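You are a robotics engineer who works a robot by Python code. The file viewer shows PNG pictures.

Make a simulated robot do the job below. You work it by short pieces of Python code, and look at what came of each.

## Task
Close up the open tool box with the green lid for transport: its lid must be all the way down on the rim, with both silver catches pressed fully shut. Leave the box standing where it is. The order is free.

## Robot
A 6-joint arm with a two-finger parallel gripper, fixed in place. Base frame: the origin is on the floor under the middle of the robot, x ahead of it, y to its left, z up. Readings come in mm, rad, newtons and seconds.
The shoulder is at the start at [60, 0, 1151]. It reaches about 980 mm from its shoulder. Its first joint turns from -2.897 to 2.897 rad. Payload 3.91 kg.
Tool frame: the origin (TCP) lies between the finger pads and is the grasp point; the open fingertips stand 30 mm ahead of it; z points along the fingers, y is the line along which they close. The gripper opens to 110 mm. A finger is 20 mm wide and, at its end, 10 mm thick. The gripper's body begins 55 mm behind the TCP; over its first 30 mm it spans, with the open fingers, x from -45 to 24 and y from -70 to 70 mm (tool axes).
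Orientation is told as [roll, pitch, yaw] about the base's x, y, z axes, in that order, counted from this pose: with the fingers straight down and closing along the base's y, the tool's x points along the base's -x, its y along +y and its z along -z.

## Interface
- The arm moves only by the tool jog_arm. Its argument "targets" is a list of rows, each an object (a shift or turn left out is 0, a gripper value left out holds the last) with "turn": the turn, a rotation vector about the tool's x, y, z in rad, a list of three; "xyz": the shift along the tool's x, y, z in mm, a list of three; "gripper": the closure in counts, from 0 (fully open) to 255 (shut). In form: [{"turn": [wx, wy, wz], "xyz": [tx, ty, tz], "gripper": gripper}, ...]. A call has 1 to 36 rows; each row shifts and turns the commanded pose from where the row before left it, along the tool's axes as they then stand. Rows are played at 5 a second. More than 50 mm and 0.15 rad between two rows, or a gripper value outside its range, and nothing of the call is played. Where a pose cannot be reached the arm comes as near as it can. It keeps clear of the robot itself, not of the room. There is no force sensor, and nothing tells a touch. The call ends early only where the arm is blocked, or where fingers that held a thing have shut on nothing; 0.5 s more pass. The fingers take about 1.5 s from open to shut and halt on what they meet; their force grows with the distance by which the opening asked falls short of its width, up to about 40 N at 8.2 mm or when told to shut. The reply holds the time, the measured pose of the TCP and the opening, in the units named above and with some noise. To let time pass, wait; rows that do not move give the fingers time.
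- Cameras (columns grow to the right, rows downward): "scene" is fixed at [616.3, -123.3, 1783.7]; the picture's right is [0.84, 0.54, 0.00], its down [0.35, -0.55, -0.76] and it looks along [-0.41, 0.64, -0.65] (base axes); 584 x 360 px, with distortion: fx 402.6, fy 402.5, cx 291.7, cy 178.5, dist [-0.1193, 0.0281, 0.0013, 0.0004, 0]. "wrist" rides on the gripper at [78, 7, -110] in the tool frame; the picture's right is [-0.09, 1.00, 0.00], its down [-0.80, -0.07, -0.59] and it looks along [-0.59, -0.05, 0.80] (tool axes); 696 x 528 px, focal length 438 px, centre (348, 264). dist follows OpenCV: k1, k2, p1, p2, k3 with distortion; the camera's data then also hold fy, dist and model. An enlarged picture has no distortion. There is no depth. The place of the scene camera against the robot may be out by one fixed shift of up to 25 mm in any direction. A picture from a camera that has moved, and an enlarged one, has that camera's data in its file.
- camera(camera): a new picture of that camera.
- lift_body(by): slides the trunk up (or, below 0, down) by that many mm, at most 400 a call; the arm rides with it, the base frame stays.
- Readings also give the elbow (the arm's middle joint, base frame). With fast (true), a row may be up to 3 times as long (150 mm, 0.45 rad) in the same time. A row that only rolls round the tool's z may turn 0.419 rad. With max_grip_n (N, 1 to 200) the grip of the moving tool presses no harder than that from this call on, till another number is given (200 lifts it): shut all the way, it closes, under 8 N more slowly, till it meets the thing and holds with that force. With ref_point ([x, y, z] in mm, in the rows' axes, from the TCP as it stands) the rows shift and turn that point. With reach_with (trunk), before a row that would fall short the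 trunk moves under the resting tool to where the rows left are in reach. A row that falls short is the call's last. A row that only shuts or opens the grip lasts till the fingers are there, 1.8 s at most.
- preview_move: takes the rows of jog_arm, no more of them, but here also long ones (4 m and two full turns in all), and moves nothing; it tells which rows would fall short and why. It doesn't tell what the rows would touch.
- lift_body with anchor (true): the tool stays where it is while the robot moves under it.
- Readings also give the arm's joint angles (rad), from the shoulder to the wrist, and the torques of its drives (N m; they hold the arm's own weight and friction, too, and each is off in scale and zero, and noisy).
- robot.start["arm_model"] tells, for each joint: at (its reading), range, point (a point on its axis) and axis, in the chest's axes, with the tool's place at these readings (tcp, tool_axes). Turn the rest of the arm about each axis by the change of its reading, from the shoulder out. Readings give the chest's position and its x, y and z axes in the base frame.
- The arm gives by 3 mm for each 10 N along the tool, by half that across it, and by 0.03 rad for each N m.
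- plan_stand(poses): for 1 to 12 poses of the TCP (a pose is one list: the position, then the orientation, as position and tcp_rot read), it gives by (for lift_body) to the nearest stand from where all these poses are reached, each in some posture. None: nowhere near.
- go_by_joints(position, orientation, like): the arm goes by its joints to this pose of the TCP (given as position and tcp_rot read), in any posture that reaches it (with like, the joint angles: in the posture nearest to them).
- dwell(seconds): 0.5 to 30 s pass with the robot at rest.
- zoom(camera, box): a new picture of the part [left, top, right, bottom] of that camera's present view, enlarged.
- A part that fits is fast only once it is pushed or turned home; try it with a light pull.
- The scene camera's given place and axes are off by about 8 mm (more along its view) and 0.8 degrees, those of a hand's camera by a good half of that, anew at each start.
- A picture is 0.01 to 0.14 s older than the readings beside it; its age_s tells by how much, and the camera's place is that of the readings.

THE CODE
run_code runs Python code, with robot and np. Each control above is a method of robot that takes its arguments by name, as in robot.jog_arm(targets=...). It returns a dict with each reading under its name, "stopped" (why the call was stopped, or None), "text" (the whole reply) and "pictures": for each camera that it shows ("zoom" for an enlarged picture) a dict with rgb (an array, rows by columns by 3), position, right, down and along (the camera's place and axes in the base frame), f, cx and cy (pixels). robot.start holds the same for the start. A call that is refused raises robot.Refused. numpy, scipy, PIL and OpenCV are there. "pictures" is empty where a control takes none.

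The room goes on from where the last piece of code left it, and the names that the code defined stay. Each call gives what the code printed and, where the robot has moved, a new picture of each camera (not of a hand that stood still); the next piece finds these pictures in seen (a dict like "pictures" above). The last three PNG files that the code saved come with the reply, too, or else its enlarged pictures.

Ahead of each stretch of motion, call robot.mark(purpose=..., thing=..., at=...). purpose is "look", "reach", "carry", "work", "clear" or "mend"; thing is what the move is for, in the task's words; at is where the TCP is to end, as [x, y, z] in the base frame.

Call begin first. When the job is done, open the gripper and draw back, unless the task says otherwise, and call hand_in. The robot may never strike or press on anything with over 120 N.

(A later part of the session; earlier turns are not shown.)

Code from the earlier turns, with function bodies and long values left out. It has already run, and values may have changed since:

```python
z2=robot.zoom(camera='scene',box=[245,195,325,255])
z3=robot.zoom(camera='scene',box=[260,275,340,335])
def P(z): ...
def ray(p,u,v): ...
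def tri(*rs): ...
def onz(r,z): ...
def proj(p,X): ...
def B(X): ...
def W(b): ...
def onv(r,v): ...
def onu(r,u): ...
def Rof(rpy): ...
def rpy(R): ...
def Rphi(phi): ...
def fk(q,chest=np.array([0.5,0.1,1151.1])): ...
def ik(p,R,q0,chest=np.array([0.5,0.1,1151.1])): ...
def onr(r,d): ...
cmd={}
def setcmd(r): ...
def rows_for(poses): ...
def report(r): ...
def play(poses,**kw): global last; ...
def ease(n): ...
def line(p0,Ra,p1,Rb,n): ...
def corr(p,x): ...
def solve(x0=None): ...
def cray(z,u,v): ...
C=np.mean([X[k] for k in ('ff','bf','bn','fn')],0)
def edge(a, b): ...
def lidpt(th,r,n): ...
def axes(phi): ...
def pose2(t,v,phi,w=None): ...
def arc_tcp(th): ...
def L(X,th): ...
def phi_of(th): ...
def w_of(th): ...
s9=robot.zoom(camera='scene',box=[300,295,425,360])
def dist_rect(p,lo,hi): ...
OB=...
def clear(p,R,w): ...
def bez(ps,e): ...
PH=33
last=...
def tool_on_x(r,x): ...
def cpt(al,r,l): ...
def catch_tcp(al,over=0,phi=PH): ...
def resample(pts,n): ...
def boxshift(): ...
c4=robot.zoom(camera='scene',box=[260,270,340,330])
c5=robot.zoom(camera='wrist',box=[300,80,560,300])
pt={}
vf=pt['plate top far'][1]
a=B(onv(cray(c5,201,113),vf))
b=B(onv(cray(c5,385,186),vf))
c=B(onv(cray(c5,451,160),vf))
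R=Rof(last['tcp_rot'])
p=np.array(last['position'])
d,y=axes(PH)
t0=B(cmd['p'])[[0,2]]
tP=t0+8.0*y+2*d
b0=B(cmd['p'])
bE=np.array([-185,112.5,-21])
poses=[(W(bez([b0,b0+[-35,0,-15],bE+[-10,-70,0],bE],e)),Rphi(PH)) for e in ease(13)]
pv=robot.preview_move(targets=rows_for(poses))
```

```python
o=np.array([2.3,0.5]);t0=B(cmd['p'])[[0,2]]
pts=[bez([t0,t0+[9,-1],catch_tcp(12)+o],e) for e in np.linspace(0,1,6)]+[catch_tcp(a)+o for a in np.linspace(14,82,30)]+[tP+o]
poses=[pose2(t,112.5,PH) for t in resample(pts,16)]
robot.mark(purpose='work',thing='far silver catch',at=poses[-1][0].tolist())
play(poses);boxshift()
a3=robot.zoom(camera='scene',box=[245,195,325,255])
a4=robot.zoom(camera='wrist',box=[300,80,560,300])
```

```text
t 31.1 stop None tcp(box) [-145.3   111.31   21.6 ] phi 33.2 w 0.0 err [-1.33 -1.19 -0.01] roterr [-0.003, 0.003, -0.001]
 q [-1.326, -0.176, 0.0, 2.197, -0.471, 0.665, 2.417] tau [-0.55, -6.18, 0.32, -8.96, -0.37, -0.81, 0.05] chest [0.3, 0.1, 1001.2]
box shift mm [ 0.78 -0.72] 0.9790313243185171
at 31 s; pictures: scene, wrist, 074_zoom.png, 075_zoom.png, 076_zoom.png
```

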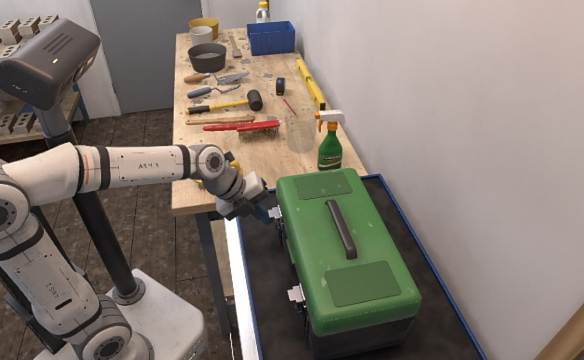

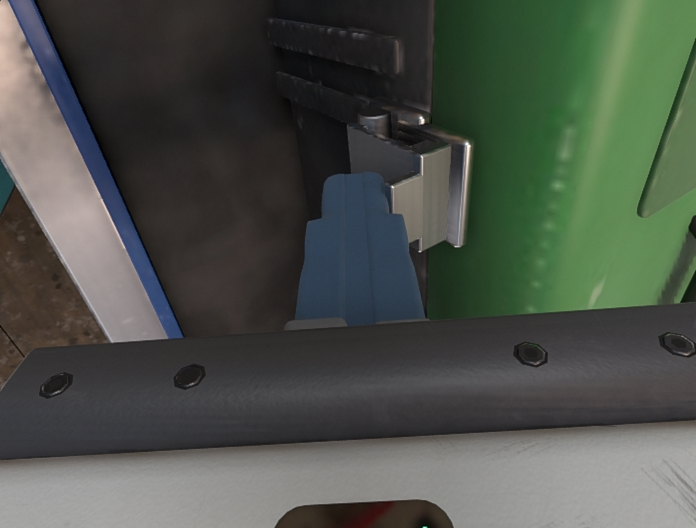

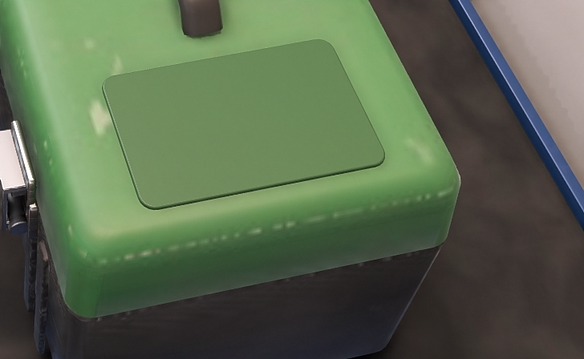

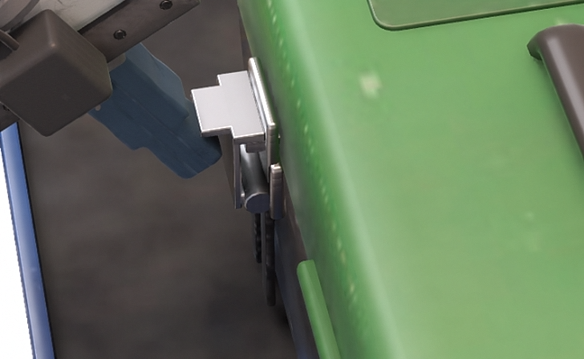

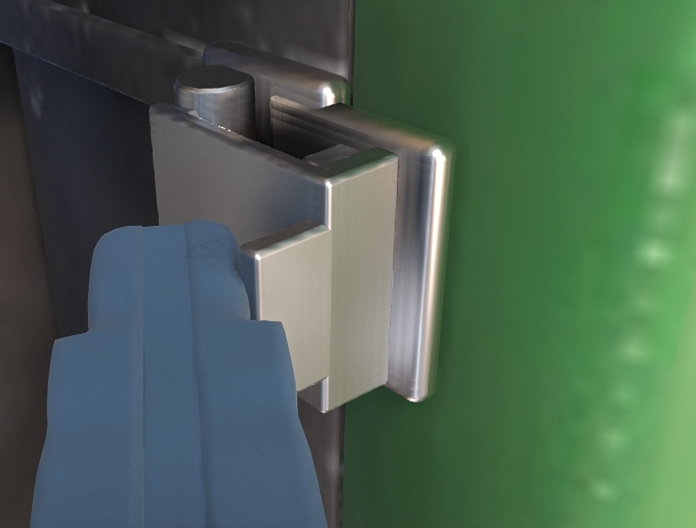

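```python
OB[8]=([-128,89,-25],[-100,135,17])
b0=B(cmd['p']);bE=np.array([-210,125,170]);n=12
poses=[(W(bez([b0,b0+[-45,0,5],bE],e)),Rphi(PH+(25-PH)*e),float(np.interp(i,[3,11],[0,110]))) for i,e in enumerate(ease(n))]
cl=[round(float(clear(*q)),1) for q in poses];print(cl)
pv=robot.preview_move(targets=rows_for(poses));print(pv['text'])
if 'every row is in reach' in pv['text'] and min(cl[3:])>8:
    robot.mark(purpose='clear',thing='tool box',at=poses[-1][0].tolist())
    play(poses)
    e1=robot.zoom(camera='scene',box=[245,195,325,255])
    e2=robot.zoom(camera='scene',box=[260,270,340,330])
    e3=robot.zoom(camera='scene',box=[300,295,425,360])
```

```text
[0.0, 0.0, 5.1, 13.7, 19.8, 34.4, 51.5, 68.5, 86.4, 103.7, 117.1, 122.4]
every row is in reach
t 34.0 stop None tcp(box) [-209.66  123.53  171.2 ] phi 25.3 w 110.2 err [ 0.34 -1.47  1.2 ] roterr [-0.005, 0.003, -0.0]
 q [-1.435, -0.29, 0.0, 1.847, -0.274, 1.236, 2.264] tau [0.36, -4.77, 0.31, -7.86, -0.22, -0.44, 0.01] chest [0.5, 0.2, 1001.2]
at 34 s; pictures: scene, wrist, 080_zoom.png, 081_zoom.png, 082_zoom.png
```

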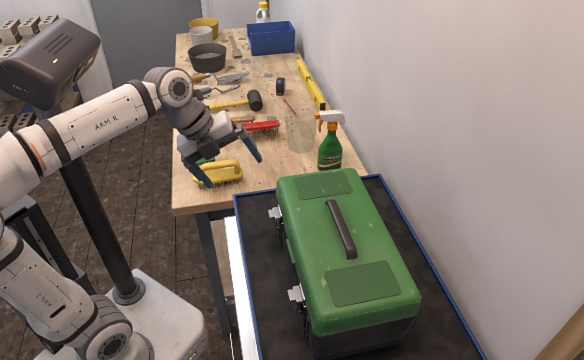

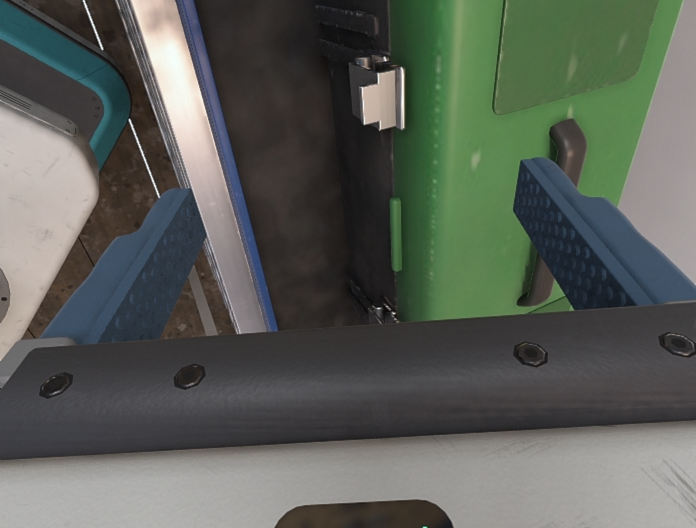

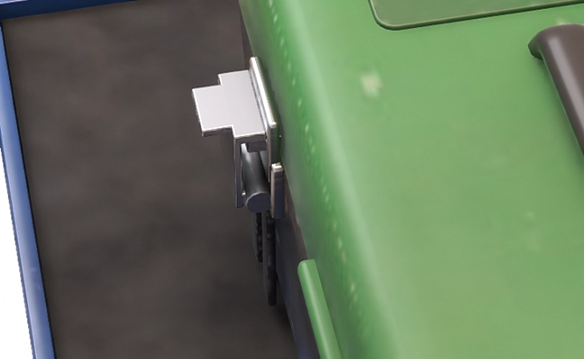

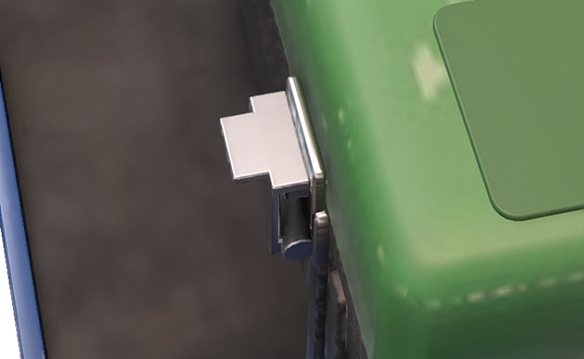

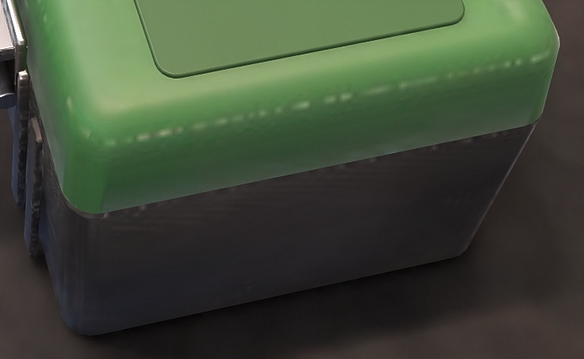

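```python
b=B(tri(cray(a4,329,182),cray(a3,218,75))[0]);a=B(onv(cray(a4,152,108),b[1]));b=B(onv(cray(a4,329,182),b[1]))
print('far plate angle',np.degrees(np.arctan2(b[2]-a[2],a[0]-b[0])))
print('box shift near end',B(onz(cray(e3,88,214),C[2]))-B(onz(cray(s9,80,218),C[2])))
print('box shift far catch',B(onz(cray(e1,277,168),C[2]))-B(onz(cray(z2,265,173),C[2])),'near catch',B(onz(cray(e2,321,216),C[2]))-B(onz(cray(z3,309,195),C[2])))
e4=robot.zoom(camera='wrist',box=[310,35,450,155])
```

```text
far plate angle 90.08961147539266
box shift near end [3.54 0.95 0.  ]
box shift far catch [5.07 1.63 0.  ] near catch [4.69 2.32 0.  ]
at 34 s; pictures: 084_zoom.png
```

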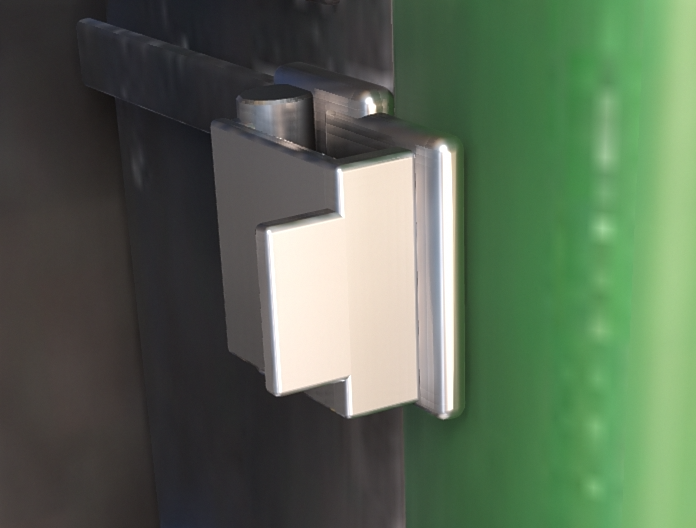

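Request:
hand_in()

```text
Handed in.
```

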